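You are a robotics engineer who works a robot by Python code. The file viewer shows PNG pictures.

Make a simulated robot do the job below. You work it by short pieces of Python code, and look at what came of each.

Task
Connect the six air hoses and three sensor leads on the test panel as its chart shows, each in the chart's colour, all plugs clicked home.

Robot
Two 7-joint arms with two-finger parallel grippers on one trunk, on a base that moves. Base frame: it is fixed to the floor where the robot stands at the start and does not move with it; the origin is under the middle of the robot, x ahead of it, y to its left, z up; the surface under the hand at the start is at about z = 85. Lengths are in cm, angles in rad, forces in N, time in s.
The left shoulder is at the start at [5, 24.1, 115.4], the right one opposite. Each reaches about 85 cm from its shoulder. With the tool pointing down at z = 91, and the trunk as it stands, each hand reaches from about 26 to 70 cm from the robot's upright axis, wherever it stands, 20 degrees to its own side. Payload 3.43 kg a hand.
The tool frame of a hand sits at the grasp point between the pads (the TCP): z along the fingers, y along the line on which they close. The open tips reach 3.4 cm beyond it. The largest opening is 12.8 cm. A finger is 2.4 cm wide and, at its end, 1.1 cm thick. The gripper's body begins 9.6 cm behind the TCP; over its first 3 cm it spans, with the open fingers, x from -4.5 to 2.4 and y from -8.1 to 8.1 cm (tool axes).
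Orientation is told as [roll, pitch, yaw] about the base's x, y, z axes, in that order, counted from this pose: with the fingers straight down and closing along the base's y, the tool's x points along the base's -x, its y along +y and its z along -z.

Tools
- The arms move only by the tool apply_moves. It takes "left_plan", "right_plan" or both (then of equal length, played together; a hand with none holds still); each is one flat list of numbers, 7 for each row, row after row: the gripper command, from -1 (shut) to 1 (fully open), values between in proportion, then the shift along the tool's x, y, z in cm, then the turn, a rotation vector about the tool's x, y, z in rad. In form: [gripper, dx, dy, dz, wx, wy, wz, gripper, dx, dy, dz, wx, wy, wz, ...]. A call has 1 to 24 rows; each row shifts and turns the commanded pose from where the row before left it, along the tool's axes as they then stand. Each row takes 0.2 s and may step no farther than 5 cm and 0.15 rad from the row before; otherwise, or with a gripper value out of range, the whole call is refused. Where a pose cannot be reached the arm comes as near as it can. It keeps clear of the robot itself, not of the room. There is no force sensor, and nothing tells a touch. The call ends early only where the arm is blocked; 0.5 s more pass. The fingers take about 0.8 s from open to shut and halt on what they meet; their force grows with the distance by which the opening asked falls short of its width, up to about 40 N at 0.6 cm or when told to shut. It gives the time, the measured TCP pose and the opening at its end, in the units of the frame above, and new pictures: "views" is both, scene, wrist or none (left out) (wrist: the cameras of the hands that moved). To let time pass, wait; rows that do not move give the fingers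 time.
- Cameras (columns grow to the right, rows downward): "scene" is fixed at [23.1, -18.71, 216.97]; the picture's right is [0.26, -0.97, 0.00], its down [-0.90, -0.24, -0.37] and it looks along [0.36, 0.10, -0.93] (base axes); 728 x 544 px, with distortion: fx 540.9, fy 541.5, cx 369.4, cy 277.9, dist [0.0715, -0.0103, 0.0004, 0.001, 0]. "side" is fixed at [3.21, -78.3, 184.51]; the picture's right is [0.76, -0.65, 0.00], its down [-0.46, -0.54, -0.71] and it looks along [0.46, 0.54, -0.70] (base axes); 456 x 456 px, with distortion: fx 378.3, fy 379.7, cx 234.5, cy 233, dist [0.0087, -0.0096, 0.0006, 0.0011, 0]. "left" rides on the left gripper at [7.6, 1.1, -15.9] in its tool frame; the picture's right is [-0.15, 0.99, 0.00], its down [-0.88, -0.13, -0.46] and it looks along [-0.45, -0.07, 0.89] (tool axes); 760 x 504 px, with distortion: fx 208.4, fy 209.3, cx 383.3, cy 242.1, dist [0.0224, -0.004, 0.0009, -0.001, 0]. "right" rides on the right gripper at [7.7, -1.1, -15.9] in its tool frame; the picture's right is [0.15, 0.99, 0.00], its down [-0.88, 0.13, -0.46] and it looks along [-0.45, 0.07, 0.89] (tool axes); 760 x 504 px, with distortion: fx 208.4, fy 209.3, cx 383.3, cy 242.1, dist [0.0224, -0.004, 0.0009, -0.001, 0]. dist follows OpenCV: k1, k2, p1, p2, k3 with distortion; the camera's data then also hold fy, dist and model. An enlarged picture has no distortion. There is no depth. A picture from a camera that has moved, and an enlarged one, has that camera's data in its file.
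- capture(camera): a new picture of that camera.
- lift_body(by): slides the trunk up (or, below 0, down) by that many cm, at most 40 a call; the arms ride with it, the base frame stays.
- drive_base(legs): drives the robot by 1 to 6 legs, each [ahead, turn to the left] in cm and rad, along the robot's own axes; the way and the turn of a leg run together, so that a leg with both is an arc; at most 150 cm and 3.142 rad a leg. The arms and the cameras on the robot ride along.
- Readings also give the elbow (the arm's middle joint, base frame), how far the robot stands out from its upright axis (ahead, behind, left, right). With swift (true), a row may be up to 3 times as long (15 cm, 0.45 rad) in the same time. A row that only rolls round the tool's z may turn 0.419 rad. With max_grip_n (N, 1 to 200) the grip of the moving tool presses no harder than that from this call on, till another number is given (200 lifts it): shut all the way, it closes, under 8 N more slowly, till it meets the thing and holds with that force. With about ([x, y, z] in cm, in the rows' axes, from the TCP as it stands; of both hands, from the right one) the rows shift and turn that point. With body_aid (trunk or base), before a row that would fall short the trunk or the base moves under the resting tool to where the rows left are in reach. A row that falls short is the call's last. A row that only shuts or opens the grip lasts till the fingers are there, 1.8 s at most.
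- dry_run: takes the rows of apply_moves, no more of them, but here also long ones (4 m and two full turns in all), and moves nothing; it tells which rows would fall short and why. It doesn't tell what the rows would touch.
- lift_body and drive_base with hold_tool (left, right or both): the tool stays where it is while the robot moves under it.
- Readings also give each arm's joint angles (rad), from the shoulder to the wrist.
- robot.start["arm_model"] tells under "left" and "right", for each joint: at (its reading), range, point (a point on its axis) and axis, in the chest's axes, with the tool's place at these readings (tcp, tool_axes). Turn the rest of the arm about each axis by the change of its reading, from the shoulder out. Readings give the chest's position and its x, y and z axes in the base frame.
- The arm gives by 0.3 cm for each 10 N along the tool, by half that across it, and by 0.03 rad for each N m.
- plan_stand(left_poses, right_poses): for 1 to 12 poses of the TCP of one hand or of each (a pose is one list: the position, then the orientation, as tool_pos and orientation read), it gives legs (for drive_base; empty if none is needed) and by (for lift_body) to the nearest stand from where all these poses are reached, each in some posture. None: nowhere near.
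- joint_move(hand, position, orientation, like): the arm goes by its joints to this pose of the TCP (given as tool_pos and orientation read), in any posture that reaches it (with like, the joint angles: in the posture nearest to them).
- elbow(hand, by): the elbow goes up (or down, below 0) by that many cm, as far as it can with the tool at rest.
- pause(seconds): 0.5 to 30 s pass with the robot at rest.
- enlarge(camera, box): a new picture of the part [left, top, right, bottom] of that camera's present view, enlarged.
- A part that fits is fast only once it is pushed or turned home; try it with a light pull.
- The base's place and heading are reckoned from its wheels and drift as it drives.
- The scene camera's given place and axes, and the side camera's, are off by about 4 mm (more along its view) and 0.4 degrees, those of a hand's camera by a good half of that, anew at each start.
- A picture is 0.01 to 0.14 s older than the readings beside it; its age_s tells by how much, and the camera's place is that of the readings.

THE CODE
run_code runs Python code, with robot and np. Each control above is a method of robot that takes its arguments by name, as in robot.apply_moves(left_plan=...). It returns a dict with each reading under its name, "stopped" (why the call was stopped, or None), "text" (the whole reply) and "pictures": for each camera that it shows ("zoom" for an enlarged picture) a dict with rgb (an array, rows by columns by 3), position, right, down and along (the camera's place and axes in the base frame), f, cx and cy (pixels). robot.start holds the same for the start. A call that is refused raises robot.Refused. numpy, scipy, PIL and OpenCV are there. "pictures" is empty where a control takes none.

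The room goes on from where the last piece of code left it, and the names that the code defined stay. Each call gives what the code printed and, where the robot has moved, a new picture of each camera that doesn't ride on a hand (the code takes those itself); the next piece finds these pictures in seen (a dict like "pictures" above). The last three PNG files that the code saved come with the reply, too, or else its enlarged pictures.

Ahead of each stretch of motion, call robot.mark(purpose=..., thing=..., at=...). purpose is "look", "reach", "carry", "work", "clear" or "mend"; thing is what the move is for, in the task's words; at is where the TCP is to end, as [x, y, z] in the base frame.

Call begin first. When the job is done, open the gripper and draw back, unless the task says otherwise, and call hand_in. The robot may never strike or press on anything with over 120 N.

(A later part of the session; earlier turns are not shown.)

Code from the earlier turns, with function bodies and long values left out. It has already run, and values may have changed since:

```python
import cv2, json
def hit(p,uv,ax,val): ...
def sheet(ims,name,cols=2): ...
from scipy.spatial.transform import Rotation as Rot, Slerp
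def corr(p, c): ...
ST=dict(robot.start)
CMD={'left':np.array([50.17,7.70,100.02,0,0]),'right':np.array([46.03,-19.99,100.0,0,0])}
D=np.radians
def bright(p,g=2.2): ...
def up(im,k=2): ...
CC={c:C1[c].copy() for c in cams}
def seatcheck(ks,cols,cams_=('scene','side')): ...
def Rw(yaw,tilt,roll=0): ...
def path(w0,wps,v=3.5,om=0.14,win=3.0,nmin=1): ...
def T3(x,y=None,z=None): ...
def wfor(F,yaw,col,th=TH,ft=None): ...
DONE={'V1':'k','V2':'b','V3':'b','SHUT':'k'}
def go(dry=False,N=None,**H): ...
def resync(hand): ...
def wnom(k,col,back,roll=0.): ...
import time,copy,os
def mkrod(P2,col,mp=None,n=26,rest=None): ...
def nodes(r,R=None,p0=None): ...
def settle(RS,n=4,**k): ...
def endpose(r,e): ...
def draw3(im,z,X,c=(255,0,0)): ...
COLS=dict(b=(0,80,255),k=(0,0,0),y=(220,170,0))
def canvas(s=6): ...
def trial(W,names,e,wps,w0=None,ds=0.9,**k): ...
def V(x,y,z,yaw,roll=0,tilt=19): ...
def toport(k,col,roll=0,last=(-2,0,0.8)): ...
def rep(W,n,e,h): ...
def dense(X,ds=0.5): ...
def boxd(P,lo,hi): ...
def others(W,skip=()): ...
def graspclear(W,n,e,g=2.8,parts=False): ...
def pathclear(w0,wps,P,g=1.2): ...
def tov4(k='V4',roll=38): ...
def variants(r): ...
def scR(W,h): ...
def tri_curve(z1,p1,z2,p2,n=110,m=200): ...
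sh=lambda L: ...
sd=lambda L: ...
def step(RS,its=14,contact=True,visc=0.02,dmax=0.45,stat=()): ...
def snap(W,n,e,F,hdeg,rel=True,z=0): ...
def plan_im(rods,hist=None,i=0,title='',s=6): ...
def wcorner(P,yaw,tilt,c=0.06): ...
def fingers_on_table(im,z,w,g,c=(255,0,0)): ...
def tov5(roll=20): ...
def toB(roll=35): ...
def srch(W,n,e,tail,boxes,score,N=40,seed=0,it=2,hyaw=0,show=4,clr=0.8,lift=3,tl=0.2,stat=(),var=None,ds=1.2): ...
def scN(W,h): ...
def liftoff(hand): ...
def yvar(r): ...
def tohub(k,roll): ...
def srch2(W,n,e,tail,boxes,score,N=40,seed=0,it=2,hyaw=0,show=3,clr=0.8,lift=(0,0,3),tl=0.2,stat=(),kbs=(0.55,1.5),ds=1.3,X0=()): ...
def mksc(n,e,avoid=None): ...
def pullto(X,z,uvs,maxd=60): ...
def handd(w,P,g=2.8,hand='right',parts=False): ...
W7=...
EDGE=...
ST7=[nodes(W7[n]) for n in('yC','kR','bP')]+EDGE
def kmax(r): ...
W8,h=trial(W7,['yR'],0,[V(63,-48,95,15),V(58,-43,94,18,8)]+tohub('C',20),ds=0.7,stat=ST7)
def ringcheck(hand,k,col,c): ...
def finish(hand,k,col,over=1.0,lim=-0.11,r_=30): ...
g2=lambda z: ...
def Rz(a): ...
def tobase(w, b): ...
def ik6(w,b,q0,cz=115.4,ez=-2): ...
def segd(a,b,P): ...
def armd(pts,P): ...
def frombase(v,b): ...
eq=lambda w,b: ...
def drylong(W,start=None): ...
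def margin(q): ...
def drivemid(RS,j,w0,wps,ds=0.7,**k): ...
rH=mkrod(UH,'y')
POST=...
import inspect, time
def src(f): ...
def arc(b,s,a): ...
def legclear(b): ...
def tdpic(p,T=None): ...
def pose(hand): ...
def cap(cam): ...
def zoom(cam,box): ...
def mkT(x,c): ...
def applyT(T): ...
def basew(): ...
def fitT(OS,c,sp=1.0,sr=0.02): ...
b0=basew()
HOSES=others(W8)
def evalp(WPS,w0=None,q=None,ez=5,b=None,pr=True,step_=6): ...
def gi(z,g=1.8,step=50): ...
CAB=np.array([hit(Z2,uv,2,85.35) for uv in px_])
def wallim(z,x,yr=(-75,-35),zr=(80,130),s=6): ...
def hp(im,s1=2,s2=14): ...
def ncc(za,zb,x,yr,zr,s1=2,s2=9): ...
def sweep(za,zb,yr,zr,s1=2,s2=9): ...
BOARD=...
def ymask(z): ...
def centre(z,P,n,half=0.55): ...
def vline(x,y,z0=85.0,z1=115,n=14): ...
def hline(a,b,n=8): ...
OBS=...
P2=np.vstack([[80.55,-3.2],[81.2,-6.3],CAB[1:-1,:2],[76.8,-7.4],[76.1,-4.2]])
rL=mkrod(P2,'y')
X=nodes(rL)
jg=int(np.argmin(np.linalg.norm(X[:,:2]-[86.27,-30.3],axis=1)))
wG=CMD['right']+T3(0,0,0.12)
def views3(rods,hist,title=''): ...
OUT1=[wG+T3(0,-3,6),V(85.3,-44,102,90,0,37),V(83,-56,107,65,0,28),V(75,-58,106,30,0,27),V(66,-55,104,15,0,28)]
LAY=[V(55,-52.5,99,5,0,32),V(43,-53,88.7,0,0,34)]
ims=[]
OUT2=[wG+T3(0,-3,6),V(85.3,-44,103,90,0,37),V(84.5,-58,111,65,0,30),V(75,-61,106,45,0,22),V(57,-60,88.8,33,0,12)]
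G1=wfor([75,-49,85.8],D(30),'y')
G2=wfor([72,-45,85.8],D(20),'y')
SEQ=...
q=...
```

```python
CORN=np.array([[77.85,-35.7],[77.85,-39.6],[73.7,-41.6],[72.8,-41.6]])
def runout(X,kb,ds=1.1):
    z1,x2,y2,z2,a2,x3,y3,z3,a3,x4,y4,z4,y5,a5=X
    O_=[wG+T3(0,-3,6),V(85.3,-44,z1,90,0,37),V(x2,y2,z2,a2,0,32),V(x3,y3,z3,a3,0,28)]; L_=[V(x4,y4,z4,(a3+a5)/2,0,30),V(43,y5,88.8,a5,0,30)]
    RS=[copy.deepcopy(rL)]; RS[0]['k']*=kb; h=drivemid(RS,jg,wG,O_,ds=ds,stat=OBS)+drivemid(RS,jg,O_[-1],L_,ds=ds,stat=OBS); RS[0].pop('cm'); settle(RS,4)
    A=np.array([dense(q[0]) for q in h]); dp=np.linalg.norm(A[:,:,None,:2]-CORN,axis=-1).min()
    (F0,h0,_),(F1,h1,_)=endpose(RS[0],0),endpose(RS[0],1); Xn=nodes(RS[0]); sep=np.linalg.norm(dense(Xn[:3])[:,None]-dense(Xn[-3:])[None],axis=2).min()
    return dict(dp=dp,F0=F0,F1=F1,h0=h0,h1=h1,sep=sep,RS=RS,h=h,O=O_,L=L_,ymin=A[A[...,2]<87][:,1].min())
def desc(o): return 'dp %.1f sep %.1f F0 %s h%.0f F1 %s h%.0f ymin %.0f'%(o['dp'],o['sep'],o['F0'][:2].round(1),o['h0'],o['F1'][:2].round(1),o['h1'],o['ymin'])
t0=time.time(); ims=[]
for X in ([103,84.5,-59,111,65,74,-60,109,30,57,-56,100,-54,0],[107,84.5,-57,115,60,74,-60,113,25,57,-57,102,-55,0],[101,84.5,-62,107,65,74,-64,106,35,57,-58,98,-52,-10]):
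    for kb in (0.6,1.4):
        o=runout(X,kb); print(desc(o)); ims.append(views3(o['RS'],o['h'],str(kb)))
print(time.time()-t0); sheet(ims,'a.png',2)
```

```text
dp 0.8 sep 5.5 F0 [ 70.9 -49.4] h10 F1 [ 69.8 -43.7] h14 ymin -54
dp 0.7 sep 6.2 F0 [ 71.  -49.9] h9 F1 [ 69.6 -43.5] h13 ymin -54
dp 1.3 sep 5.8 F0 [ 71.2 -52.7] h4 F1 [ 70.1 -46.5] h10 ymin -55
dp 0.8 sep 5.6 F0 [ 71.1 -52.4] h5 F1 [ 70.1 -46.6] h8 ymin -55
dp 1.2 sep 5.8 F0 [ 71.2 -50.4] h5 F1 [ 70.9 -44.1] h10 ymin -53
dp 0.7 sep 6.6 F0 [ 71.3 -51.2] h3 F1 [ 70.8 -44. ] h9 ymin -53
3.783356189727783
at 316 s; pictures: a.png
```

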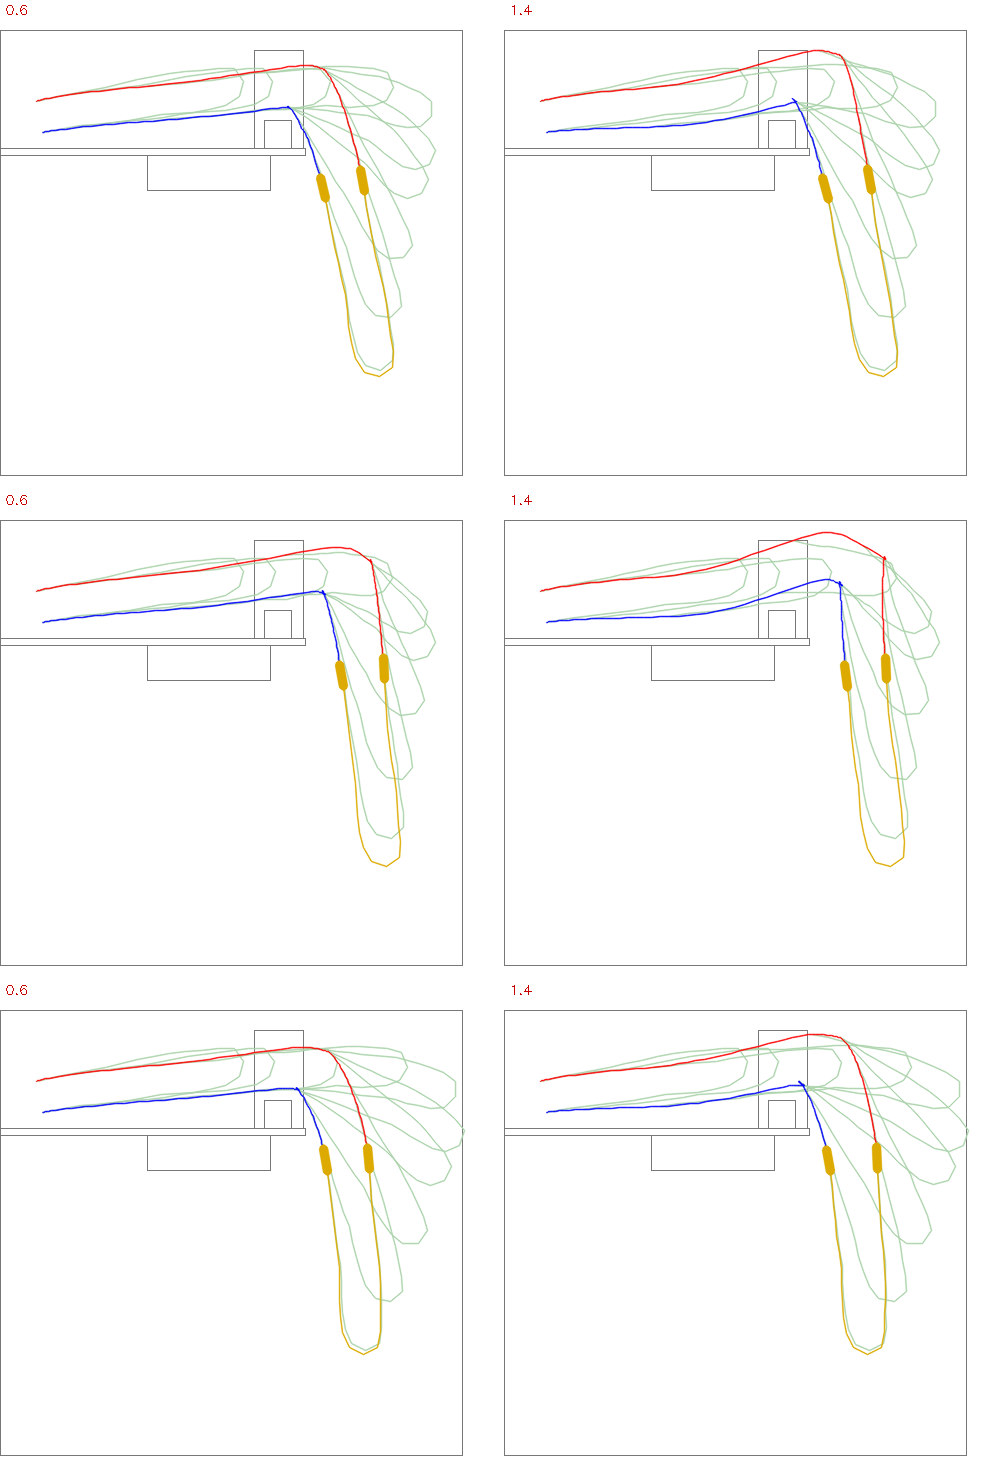

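```python
X=[106,84.5,-57,114,60,74,-59,112,30,57,-57,102,-55,0]; o=runout(X,1.0); print(desc(o)); O_,L_=o['O'],o['L']
print(drylong(path(CMD['right'],O_,4,0.15,2)[:24]))
q=evalp(O_,ez=-3,step_=8)
qH=q.copy()
for hE in (0,12):
    print('heading',hE); q=qH.copy()
    for hh in np.linspace(b0[2],D(hE),6):
        b=np.r_[b0[:2],hh]; q,e,pts=ik6(O_[-1],b,q,ez=0); print('  turn',round(np.degrees(hh)),round(e,2),round(margin(q),2),pts[3].round(0),q.round(2))
    G1=wfor([70.5,-51,85.8],D(5),'y'); G2=wfor([68,-46,85.8],D(0),'y')
    S2=L_+[V(50,-54,96,0,0,24),G1+T3(0,0,4),G1,G1+T3(0,0,4),V(60,-40,96,0,40,19),wnom('A','y',3,D(57)),wnom('A','y',-1,D(57)),V(58,-40,98,0,40,19),G2+T3(0,0,6),G2,G2+T3(0,0,4),V(60,-40,104,0,5,19),wnom('TS','y',3,D(10)),wnom('TS','y',-1,D(10))]
    for w in S2:
        q,e,pts=ik6(w,b,q,ez=0); print('  ',w[:3].round(0),round(e,2),round(margin(q),2),pts[3].round(0),q.round(2))
```

```text
dp 1.0 sep 5.8 F0 [ 71.  -51.5] h7 F1 [ 69.9 -45.4] h12 ymin -55
every row is in reach
[ 85.3 -33.2  91.9] [90. 40.  0.] 0.0 0.65 arm 4.0 hand 0.6 1.0 13.2 [ 57. -57. 112.] [ 1.92  1.88 -1.91  0.97  2.17 -1.29 -1.33]
[ 85.3 -37.7  98.4] [90. 39.  0.] 0.0 0.47 arm 7.5 hand 2.2 1.0 15.0 [ 56. -58. 112.] [ 1.91  1.92 -1.6   0.93  1.96 -1.54 -1.27]
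[ 85.3 -42.8 104.4] [89. 37.  0.] 0.0 0.16 arm 10.8 hand 3.1 1.1 18.1 [ 57. -57. 113.] [ 2.02  1.86 -1.28  0.8   1.62 -1.85 -1.28]
[ 85.  -48.6 108.9] [79. 35.  0.] 0.0 0.02 arm 13.9 hand 6.9 2.0 22.2 [ 57. -58. 114.] [ 1.98  1.87 -0.94  0.81  1.34 -1.99 -1.18]
[ 84.6 -54.7 112.6] [65. 33.  0.] 0.0 0.02 arm 17.7 hand 12.0 3.5 27.5 [ 55. -60. 116.] [ 1.7   1.94 -0.64  0.81  1.29 -1.99 -1.02]
[ 81.4 -57.6 113.4] [51. 31.  0.] 0.0 0.02 arm 17.9 hand 13.0 6.9 28.8 [ 52. -64. 113.] [ 1.8   2.1  -0.76  1.12  1.33 -1.99 -0.7 ]
[ 76.5 -58.5 112.5] [37. 29.  0.] 0.0 0.12 arm 16.9 hand 12.6 12.1 27.0 [ 46. -68. 112.] [ 1.78  2.35 -0.9   1.48  1.48 -1.89 -0.32]
[ 74. -59. 112.] [30. 28.  0.] 0.0 0.11 arm 16.9 hand 12.9 14.7 25.9 [ 43. -69. 112.] [ 1.76  2.46 -0.93  1.62  1.52 -1.85 -0.16]
heading 0
  turn 72 0.0 0.03 [ 41. -71. 115.] [ 1.62  2.54 -0.97  1.62  1.65 -1.72 -0.16]
  turn 58 0.0 0.31 [ 42. -75. 115.] [ 1.63  2.18 -1.01  1.7   1.61 -1.7   0.01]
  turn 43 0.0 0.31 [ 44. -78. 116.] [ 1.72  1.77 -1.11  1.67  1.54 -1.69  0.12]
  turn 29 0.0 0.32 [ 44. -79. 116.] [ 1.49  1.32 -0.89  1.54  1.44 -1.69  0.14]
  turn 14 0.0 0.29 [ 43. -77. 116.] [ 1.52  0.85 -0.86  1.29  1.28 -1.71  0.07]
  turn 0 0.0 0.28 [ 41. -72. 116.] [ 1.54  0.32 -0.67  0.91  0.99 -1.73 -0.14]
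   [ 57. -57. 102.] 0.0 0.49 [ 32. -86. 115.] [ 1.52  0.89 -1.27  2.02  1.26 -1.47  0.85]
   [ 43. -55.  89.] 0.33 0.02 [ 33. -84. 115.] [ 1.59  0.82 -1.87  2.49  0.83 -1.48  1.76]
   [ 50. -54.  96.] 0.0 0.31 [ 34. -83. 116.] [ 1.57  0.78 -1.49  2.21  1.2  -1.57  1.41]
   [ 68. -51.  93.] 0.0 0.67 [ 40. -74. 115.] [ 1.57  0.43 -1.58  1.31  1.33 -1.33  0.83]
   [ 68. -51.  89.] 0.0 0.81 [ 40. -74. 115.] [ 1.58  0.42 -1.73  1.3   1.37 -1.2   0.86]
   [ 68. -51.  93.] 0.0 0.68 [ 40. -74. 115.] [ 1.58  0.43 -1.59  1.31  1.34 -1.33  0.83]
   [ 60. -40.  96.] 0.0 0.78 [ 37. -80. 115.] [ 1.57  0.65 -1.64  1.73  1.55 -0.74  1.21]
   [ 62. -25.  93.] 0.0 0.65 [ 41. -69. 115.] [ 1.58  0.25 -1.91  1.42  1.74 -0.21  1.25]
   [ 66. -25.  93.] 0.0 0.58 [ 42. -67. 115.] [ 1.57  0.18 -1.91  1.21  2.28 -0.27  0.7 ]
   [ 58. -40.  98.] 0.0 0.69 [ 36. -81. 116.] [ 1.59  0.68 -1.6   1.82  1.52 -0.79  1.29]
   [ 65. -46.  95.] 0.0 0.56 [ 41. -71. 116.] [ 1.58  0.32 -1.53  1.36  1.28 -1.45  1.05]
   [ 65. -46.  89.] 0.0 0.71 [ 41. -70. 115.] [ 1.58  0.31 -1.72  1.35  1.31 -1.27  1.1 ]
   [ 65. -46.  93.] 0.0 0.62 [ 41. -71. 115.] [ 1.57  0.32 -1.59  1.36  1.29 -1.39  1.06]
   [ 60. -40. 104.] 0.0 0.27 [ 41. -68. 116.] [ 1.55  0.22 -1.2   1.48  1.23 -1.74  1.18]
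   [ 62. -35. 107.] 0.0 0.26 [ 42. -62. 116.] [ 1.54  0.04 -1.05  1.24  1.12 -1.75  1.11]
   [ 66. -35. 107.] 0.0 0.28 [ 42. -59. 116.] [ 1.54 -0.06 -0.96  1.01  1.01 -1.72  0.94]
heading 12
  turn 72 0.0 0.03 [ 41. -71. 115.] [ 1.62  2.54 -0.97  1.62  1.65 -1.72 -0.16]
  turn 60 0.0 0.31 [ 42. -75. 115.] [ 1.63  2.24 -1.    1.7   1.62 -1.7  -0.02]
  turn 48 0.0 0.31 [ 43. -77. 116.] [ 1.67  1.9  -1.05  1.69  1.56 -1.7   0.09]
  turn 36 0.0 0.35 [ 44. -79. 117.] [ 1.63  1.56 -1.05  1.62  1.52 -1.66  0.14]
  turn 24 0.0 0.31 [ 44. -78. 116.] [ 1.5   1.16 -0.89  1.47  1.39 -1.7   0.13]
  turn 12 0.0 0.29 [ 43. -76. 116.] [ 1.52  0.76 -0.85  1.24  1.24 -1.72  0.04]
   [ 57. -57. 102.] 0.0 0.3 [ 34. -87. 115.] [ 1.48  1.22 -1.21  2.22  1.3  -1.49  0.92]
   [ 43. -55.  89.] 3.96 0.02 [ 39. -82. 116.] [ 1.62  0.98 -1.89  2.49  0.98 -1.53  1.8 ]
   [ 50. -54.  96.] 0.0 0.12 [ 37. -84. 116.] [ 1.57  1.09 -1.48  2.4   1.22 -1.61  1.5 ]
   [ 68. -51.  93.] 0.0 0.64 [ 43. -76. 115.] [ 1.57  0.78 -1.58  1.59  1.3  -1.37  0.96]
   [ 68. -51.  89.] 0.0 0.77 [ 43. -76. 115.] [ 1.58  0.77 -1.72  1.58  1.3  -1.24  0.99]
   [ 68. -51.  93.] 0.0 0.65 [ 43. -76. 115.] [ 1.58  0.78 -1.59  1.59  1.3  -1.36  0.96]
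   [ 60. -40.  96.] 0.0 0.56 [ 39. -81. 115.] [ 1.57  0.98 -1.64  1.95  1.43 -0.75  1.36]
   [ 62. -25.  93.] 0.0 0.67 [ 45. -71. 115.] [ 1.57  0.57 -1.9   1.67  1.07 -0.25  1.89]
   [ 66. -25.  93.] 0.0 0.65 [ 46. -69. 115.] [ 1.59  0.52 -1.92  1.49  1.63 -0.2   1.34]
   [ 58. -40.  98.] 0.0 0.48 [ 39. -82. 116.] [ 1.59  1.01 -1.6   2.04  1.42 -0.8   1.42]
   [ 65. -46.  95.] 0.0 0.52 [ 44. -73. 116.] [ 1.58  0.66 -1.53  1.63  1.27 -1.49  1.18]
   [ 65. -46.  89.] 0.0 0.7 [ 44. -73. 115.] [ 1.58  0.65 -1.72  1.62  1.25 -1.31  1.24]
   [ 65. -46.  93.] 0.0 0.57 [ 44. -73. 115.] [ 1.57  0.66 -1.59  1.63  1.26 -1.43  1.2 ]
   [ 60. -40. 104.] 0.0 0.23 [ 46. -69. 116.] [ 1.55  0.53 -1.2   1.72  1.29 -1.78  1.33]
   [ 62. -35. 107.] 0.0 0.22 [ 47. -64. 115.] [ 1.54  0.36 -1.09  1.52  1.22 -1.79  1.28]
   [ 66. -35. 107.] 0.0 0.25 [ 47. -63. 115.] [ 1.54  0.31 -1.06  1.33  1.16 -1.76  1.14]
at 316 s; pictures: scene, side
```

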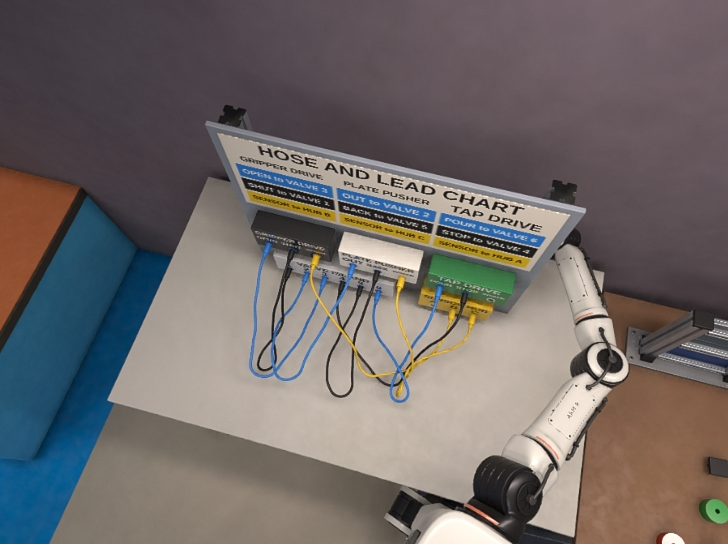

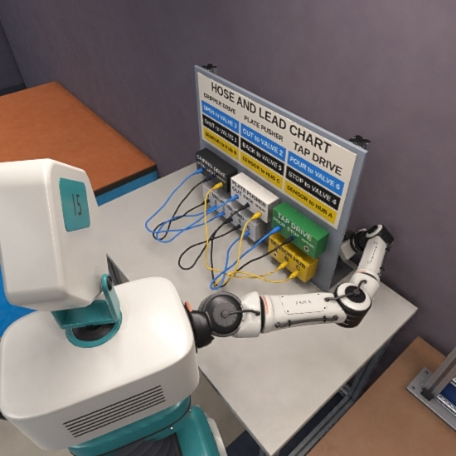

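```python
O_=[wG+T3(0,-2.5,5.5),V(85.3,-44,105,90,0,39),V(84.5,-57,113.5,60,0,34),V(74.5,-59,112,30,0,29)]
robot.mark(purpose='carry',thing='third yellow sensor lead, out from behind the panel',at=L_[-1][:3].tolist())
go(dry=True,right=dict(wps=O_,v=2.5,win=2.5))
r=go(right=dict(wps=[(O_[0],1.8),O_[1]],v=2.5,win=2.5))
H6=p=cap('right'); Z6=corr(zoom('right',[290,130,500,269]),CC['right'])
sheet([bright(p,1.6),gi(Z6,2.0)],'a.png',2)
```

```text
rows 22 every row is in reach
right cmd [ 85.3 -44.  105. ] [90. 39.  0.] err [ 0.08  0.09 -0.19] [-0.004, 0.004, -0.0] w 0.29 q [ 1.84  1.86 -1.19  0.74  1.72 -1.84 -1.33] elb [55.45, -57.3, 114.01] t 319.2
at 319 s; pictures: scene, side, a.png
```

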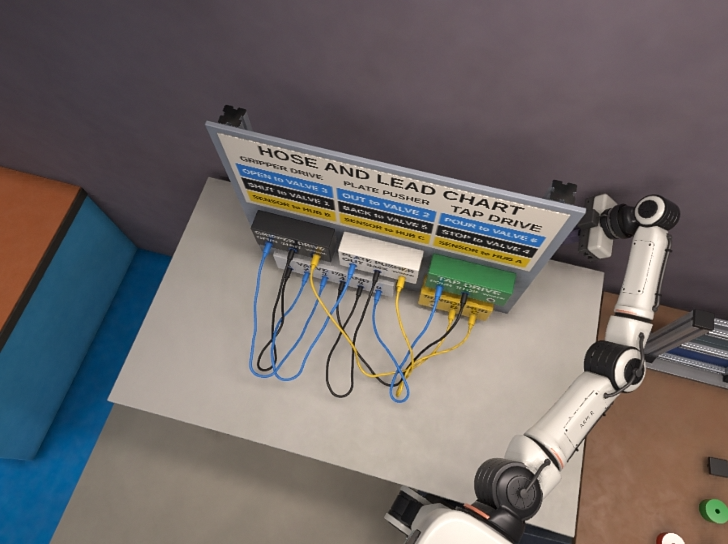

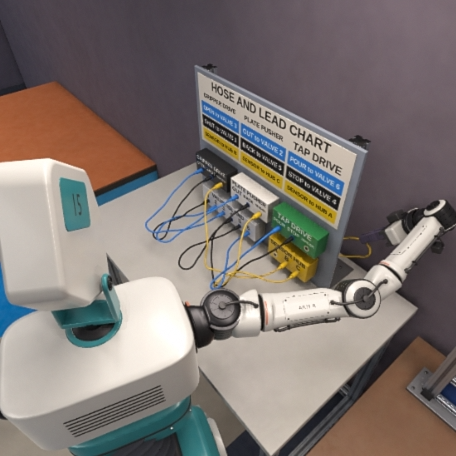

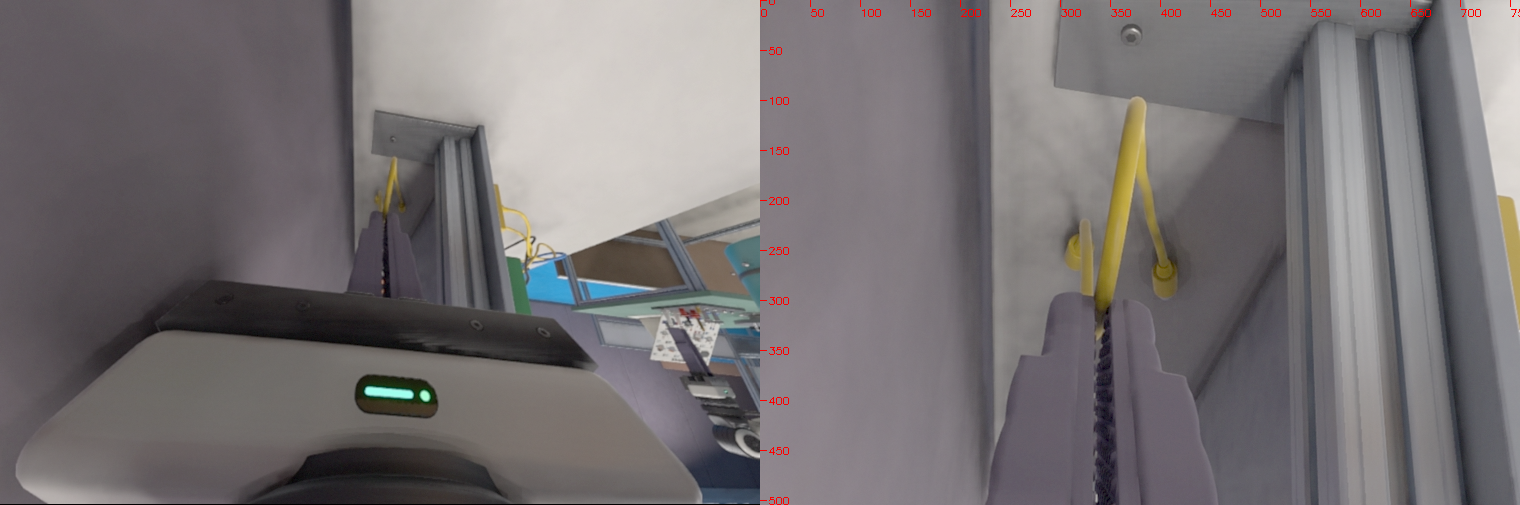

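```python
print([hit(Z6,uv,2,85.8) for uv in ((315,250),(404,270),(406,292))])
zs=corr(zoom('side',[325,205,401,281]),CC['side']); im=gi(zs,1.8); im6=gi(Z6,2.0)
for kb,c in ((0.6,(255,0,0)),(1.4,(0,0,255)),(2.5,(0,255,0))):
    RS=[copy.deepcopy(rL)]; RS[0]['k']*=kb; h=drivemid(RS,jg,wG,O_[:2],stat=OBS); Xn=nodes(RS[0]); print(kb,Xn[[0,1,-2,-1]].round(1).tolist()); draw3(im,zs,Xn,c); draw3(im6,Z6,Xn,c)
sheet([up(im,2),up(im6,1)],'a.png',2)
```

```text
[array([ 85.8 , -22.64,  85.8 ]), array([ 80.33, -21.9 ,  85.8 ]), array([ 79.75, -19.59,  85.8 ])]
0.6 [[82.9, -20.6, 85.6], [83.2, -23.4, 87.1], [78.2, -24.3, 86.8], [77.9, -21.4, 85.5]]
1.4 [[82.7, -20.8, 85.6], [82.9, -23.2, 87.7], [77.3, -24.2, 87.4], [76.9, -21.6, 85.6]]
2.5 [[82.3, -20.9, 85.7], [82.6, -23.2, 87.9], [76.4, -24.4, 87.7], [75.9, -21.9, 85.6]]
at 321 s; pictures: a.png
```

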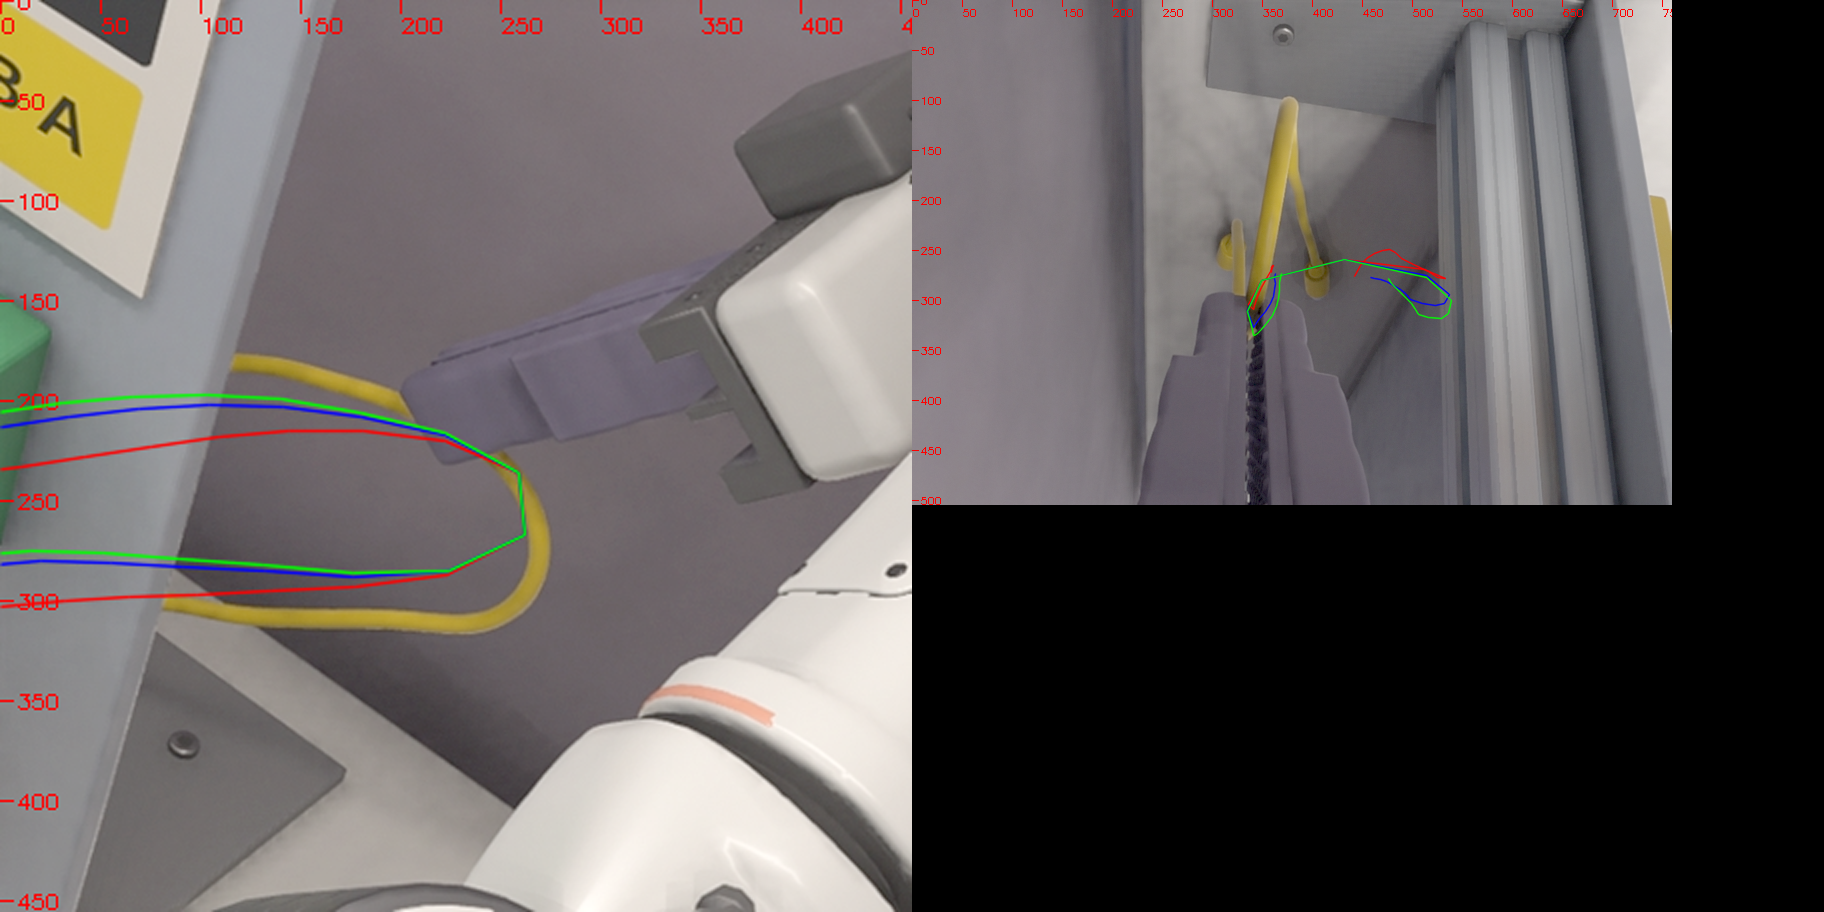

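```python
def drivepin(RS,j,w0,wps,phi=0.,ds=0.8,**k):
    r=RS[0]; X=nodes(r); R0=Rw(*w0[3:]); pt=R0.T@(X[j]-w0[:3]); Rt=R0.T@r['R'][j]; hist=[]; W=path(w0,wps,ds,0.05*ds,2.2*3.5/ds); ax=Rw(D(90),D(40)).T@np.array([0,1.,0])
    for i,w in enumerate(W):
        R=Rw(*w[3:]); r['cm']=(j,w[:3]+R@pt,R@Rot.from_rotvec(ax*phi*min(1,2*(i+1)/len(W))).as_matrix()@Rt); step(RS,**k); hist.append([nodes(q) for q in RS])
    settle(RS,3,**k); hist.append([nodes(q) for q in RS]); return hist
im=gi(zs,1.8); im6=gi(Z6,2.0); RM={}
for kb,c in ((0.8,(255,0,0)),(1.6,(0,0,255))):
    RS=[copy.deepcopy(rL)]; RS[0]['k']*=kb; h=drivepin(RS,jg,wG,O_[:2],phi=D(-78),stat=OBS); Xn=nodes(RS[0]); print(kb,Xn[[0,1,-2,-1]].round(1).tolist()); draw3(im,zs,Xn,c); draw3(im6,Z6,Xn,c); RM[kb]=RS[0]
sheet([up(im,1),im6],'a.png',2); ims=[]
for kb in RM:
    RS=[copy.deepcopy(RM[kb])]; h=drivepin(RS,jg,O_[1],O_[2:],stat=OBS); ims.append(views3(RS,h)); print([np.round(endpose(RS[0],e)[0],1) for e in(0,1)])
    h+=drivepin(RS,jg,O_[-1],[V(57,-57,102,12,0,28),V(43.5,-55,90.5,0,0,26)],phi=D(40),stat=OBS); RS[0].pop('cm'); settle(RS,6); ims.append(views3(RS,h))
    A=np.array([dense(q[0]) for q in h]); print('dp',np.linalg.norm(A[:,:,None,:2]-CORN,axis=-1).min((0,1)),[np.round(endpose(RS[0],e)[0],1) for e in(0,1)])
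sheet(ims,'b.png',2)
```

```text
0.8 [[83.6, -20.7, 85.6], [83.8, -23.4, 87.2], [80.8, -23.0, 86.2], [80.1, -20.0, 85.5]]
1.6 [[84.0, -20.7, 85.6], [84.2, -23.2, 87.6], [81.1, -22.5, 86.6], [80.6, -19.6, 85.5]]
[array([ 86.3, -48.8,  85.6]), array([ 83.5, -42.2,  85.5])]
dp [5.04 5.24 4.57 4.79] [array([ 71.2, -52.1,  85.7]), array([ 70.2, -47.2,  85.7])]
[array([ 87.1, -50.3,  85.7]), array([ 85.7, -43.5,  85.6])]
dp [5.3  5.72 5.32 5.44] [array([ 71.2, -52. ,  85.7]), array([ 70.2, -47.6,  85.7])]
at 321 s; pictures: a.png, b.png
```

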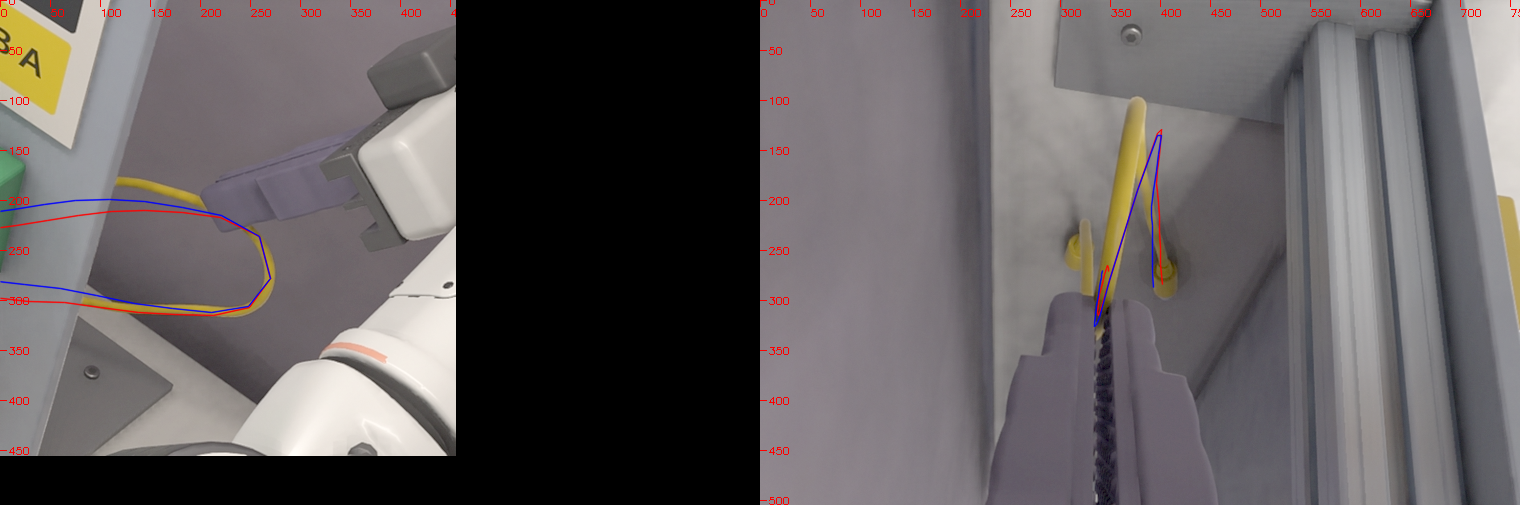

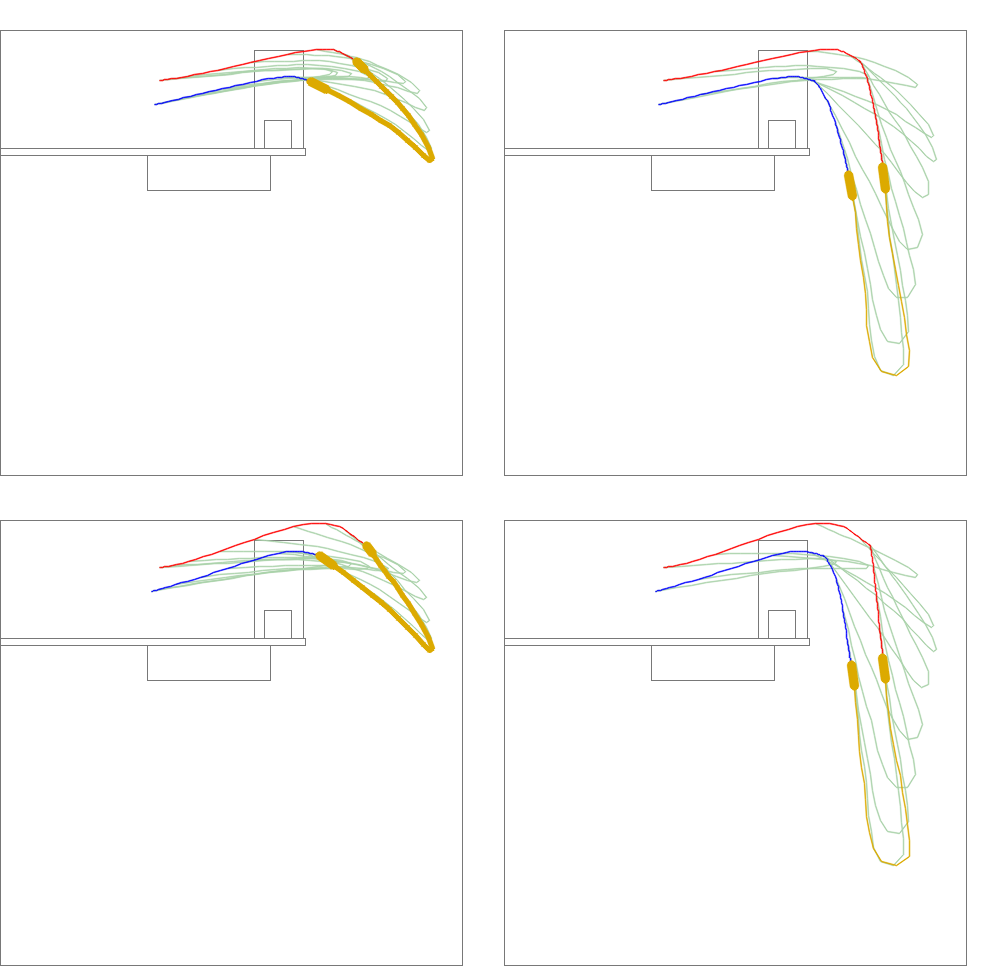

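```python
O2_=[V(82.5,-55.5,112,72,0,35),V(74.5,-59,111,38,0,30)]
for kb in RM:
    RS=[copy.deepcopy(RM[kb])]; h=drivepin(RS,jg,O_[1],O2_,stat=OBS); A=np.array([dense(q[0]) for q in h]); print([np.round(endpose(RS[0],e)[0],1) for e in(0,1)],A[...,0].max())
    h+=drivepin(RS,jg,O2_[-1],[V(57,-57,102,15,0,28),V(43.5,-55,90.5,0,0,26)],phi=D(40),stat=OBS); RS[0].pop('cm'); settle(RS,6)
    A=np.array([dense(q[0]) for q in h]); print('dp',np.linalg.norm(A[:,:,None,:2]-CORN,axis=-1).min((0,1)),[np.round(endpose(RS[0],e)[0],1) for e in(0,1)])
t=drylong(path(CMD['right'],O2_,2.5,0.14,2.5)); print(t)
assert 'every row' in t
r=go(right=dict(wps=O2_,v=2.5,om=0.13,win=2.5))
H7=p=cap('right'); zs=corr(zoom('side',[310,200,430,320]),CC['side'])
sheet([bright(p,1.5),gi(zs,1.6)],'a.png',2)
```

```text
[array([ 84.3, -45.1,  85.6]), array([ 81.8, -40.4,  85.5])] 85.21571119572408
dp [4.35 3.1  2.92 3.22] [array([ 71. , -50.3,  85.7]), array([ 69.9, -45.9,  85.7])]
[array([ 86. , -46.7,  85.7]), array([ 83.3, -40.9,  85.5])] 86.43954651111575
dp [4.81 4.12 3.41 3.64] [array([ 71. , -50.8,  85.7]), array([ 69.9, -46.2,  85.7])]
every row is in reach
right cmd [ 74.5 -59.  111. ] [38. 30.  0.] err [ 0.05 -0.03 -0.15] [-0.004, 0.003, 0.003] w 0.28 q [ 1.67  2.52 -0.98  1.57  1.67 -1.73 -0.33] elb [39.79, -69.91, 113.61] t 324.6
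at 325 s; pictures: scene, side, a.png
```

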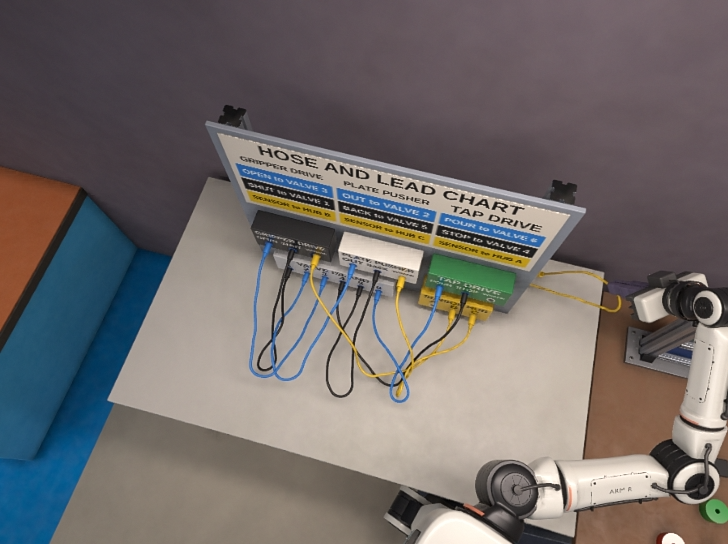

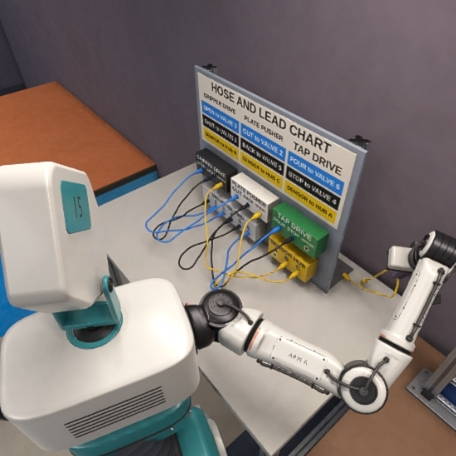

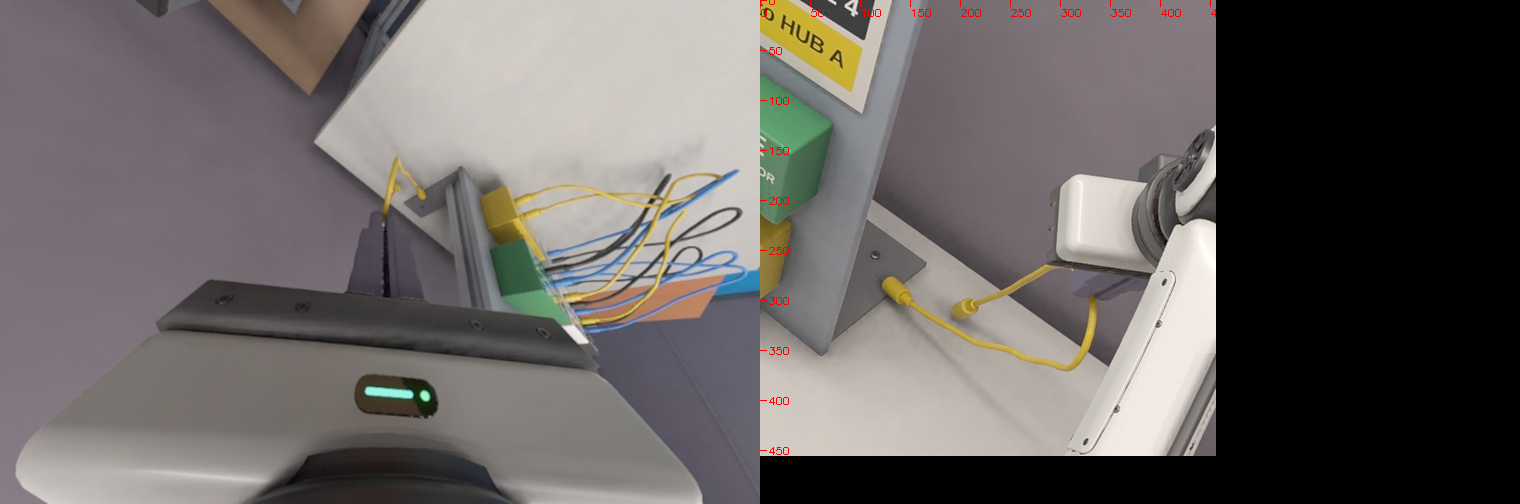

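```python
b0=basew(); print(b0,np.degrees(b0[2])); q=np.array(ST['right_joint angles']); resync('left'); wl=tobase(CMD['left'],b0)
for hh in np.linspace(b0[2],0,8):
    b=np.r_[b0[:2],hh]; q,e,pts=ik6(CMD['right'],b,q,ez=-2); w=frombase(wl,b); print('turn',round(np.degrees(hh)),round(e,2),round(margin(q),2),pts[3].round(0),q.round(2),'left',w[:3].round(1),round(handd(w,HOSES,3,'left'),1),'leg',round(legclear(b),1))
S=cap('scene'); Dd=cap('side'); zc=corr(zoom('scene',[230,270,490,464]),CC['scene']); zd=corr(zoom('side',[135,160,315,340]),CC['side']); a_=gi(zc,1.3); b_=gi(zd,1.3)
for k,r_ in W8.items(): draw3(a_,zc,nodes(r_)); draw3(b_,zd,nodes(r_))
sheet([a_,b_],'a.png',2)
```

```text
[  5.79 -38.74   1.26] 72.19036461448293
turn 72 0.0 0.05 [ 41. -70. 113.] [ 1.7   2.52 -0.99  1.58  1.65 -1.73 -0.33] left [-14.4   2.6 104.1] 50.2 leg 4.2
turn 62 0.0 0.29 [ 42. -74. 113.] [ 1.73  2.28 -1.05  1.65  1.63 -1.71 -0.21] left [ -6.7   5.6 104.1] 42.1 leg 5.7
turn 52 0.0 0.31 [ 43. -77. 114.] [ 1.81  2.01 -1.15  1.67  1.59 -1.69 -0.11] left [  1.5   7.1 104.1] 33.7 leg 6.3
turn 41 0.0 0.35 [ 44. -79. 114.] [ 2.06  1.73 -1.45  1.63  1.55 -1.66 -0.05] left [  9.7   7.1 104.1] 27.6 leg 6.0
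turn 31 0.0 0.38 [ 44. -80. 115.] [ 1.31  1.41 -0.74  1.54  1.52 -1.62 -0.03] left [ 17.9   5.7 104.1] 21.3 leg 4.7
turn 21 0.0 0.3 [ 44. -78. 114.] [ 1.37  1.03 -0.71  1.39  1.34 -1.7  -0.07] left [ 25.6   2.8 104.1] 15.6 leg 4.8
turn 10 0.0 0.28 [ 43. -75. 114.] [ 1.44  0.68 -0.69  1.18  1.19 -1.72 -0.16] left [ 32.8  -1.4 104.1] 11.1 leg 4.1
turn 0 0.0 0.26 [ 41. -70. 114.] [ 1.47  0.28 -0.48  0.89  0.88 -1.75 -0.35] left [ 39.   -6.8 104.1] 10.7 leg 4.8
at 325 s; pictures: a.png
```

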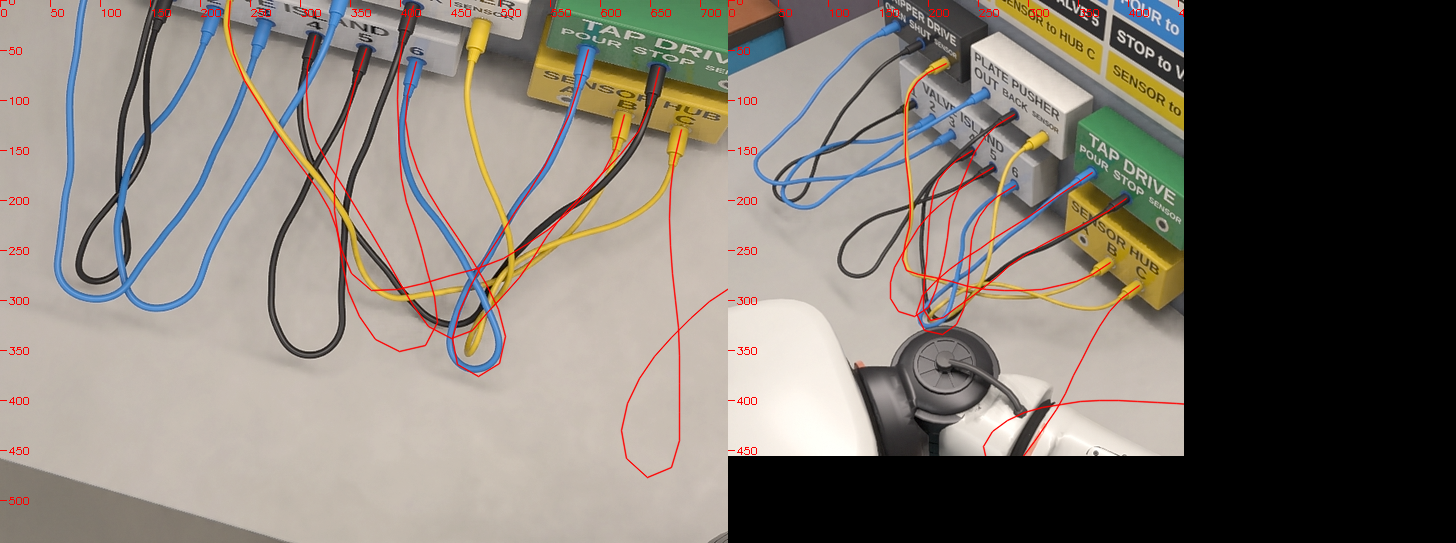

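```python
FIX={'scene':cap('scene'),'side':cap('side')}
ks=list(DONE); tiles=seatcheck(ks,[DONE[k] for k in ks],('scene',)); sheet([cv2.resize(t,(300,300)) for t in tiles],'a.png',6)
VS=corr(zoom('scene',[360,275,520,395]),CC['scene']); VD=corr(zoom('side',[200,195,320,315]),CC['side']); VH=corr(zoom('right',[490,150,760,329]),CC['right'])
sheet([gi(VS,1.4),gi(VD,1.4),gi(VH,1.4)],'b.png',2)
```

```text
V1 scene [ 0.01 -0.01  0.  ] 0.25
V2 scene [0.13 0.04 0.  ] 0.31
V3 scene [0.11 0.   0.  ] 0.21
SHUT scene [-0.04 -0.01  0.  ] 0.08
OPEN scene [-0.04 -0.02  0.  ] 0.29
OUT scene [0.13 0.01 0.  ] 0.3
V6 scene [ 0.13 -0.    0.  ] 0.27
POUR scene [0.01 0.02 0.  ] 0.3
STOP scene [-0.03  0.06  0.  ] 0.17
V4 scene [ 0.   -0.04  0.  ] 0.16
V5 scene [-0.01  0.    0.  ] 0.07
BACK scene [-0.02 -0.01  0.  ] 0.04
B scene [ 0.02 -0.01  0.  ] 0.22
GS scene [-0.   -0.01  0.  ] 0.33
C scene [0.01 0.05 0.  ] 0.19
PS scene [-0.02  0.01  0.  ] 0.76
at 325 s; pictures: a.png, b.png
```

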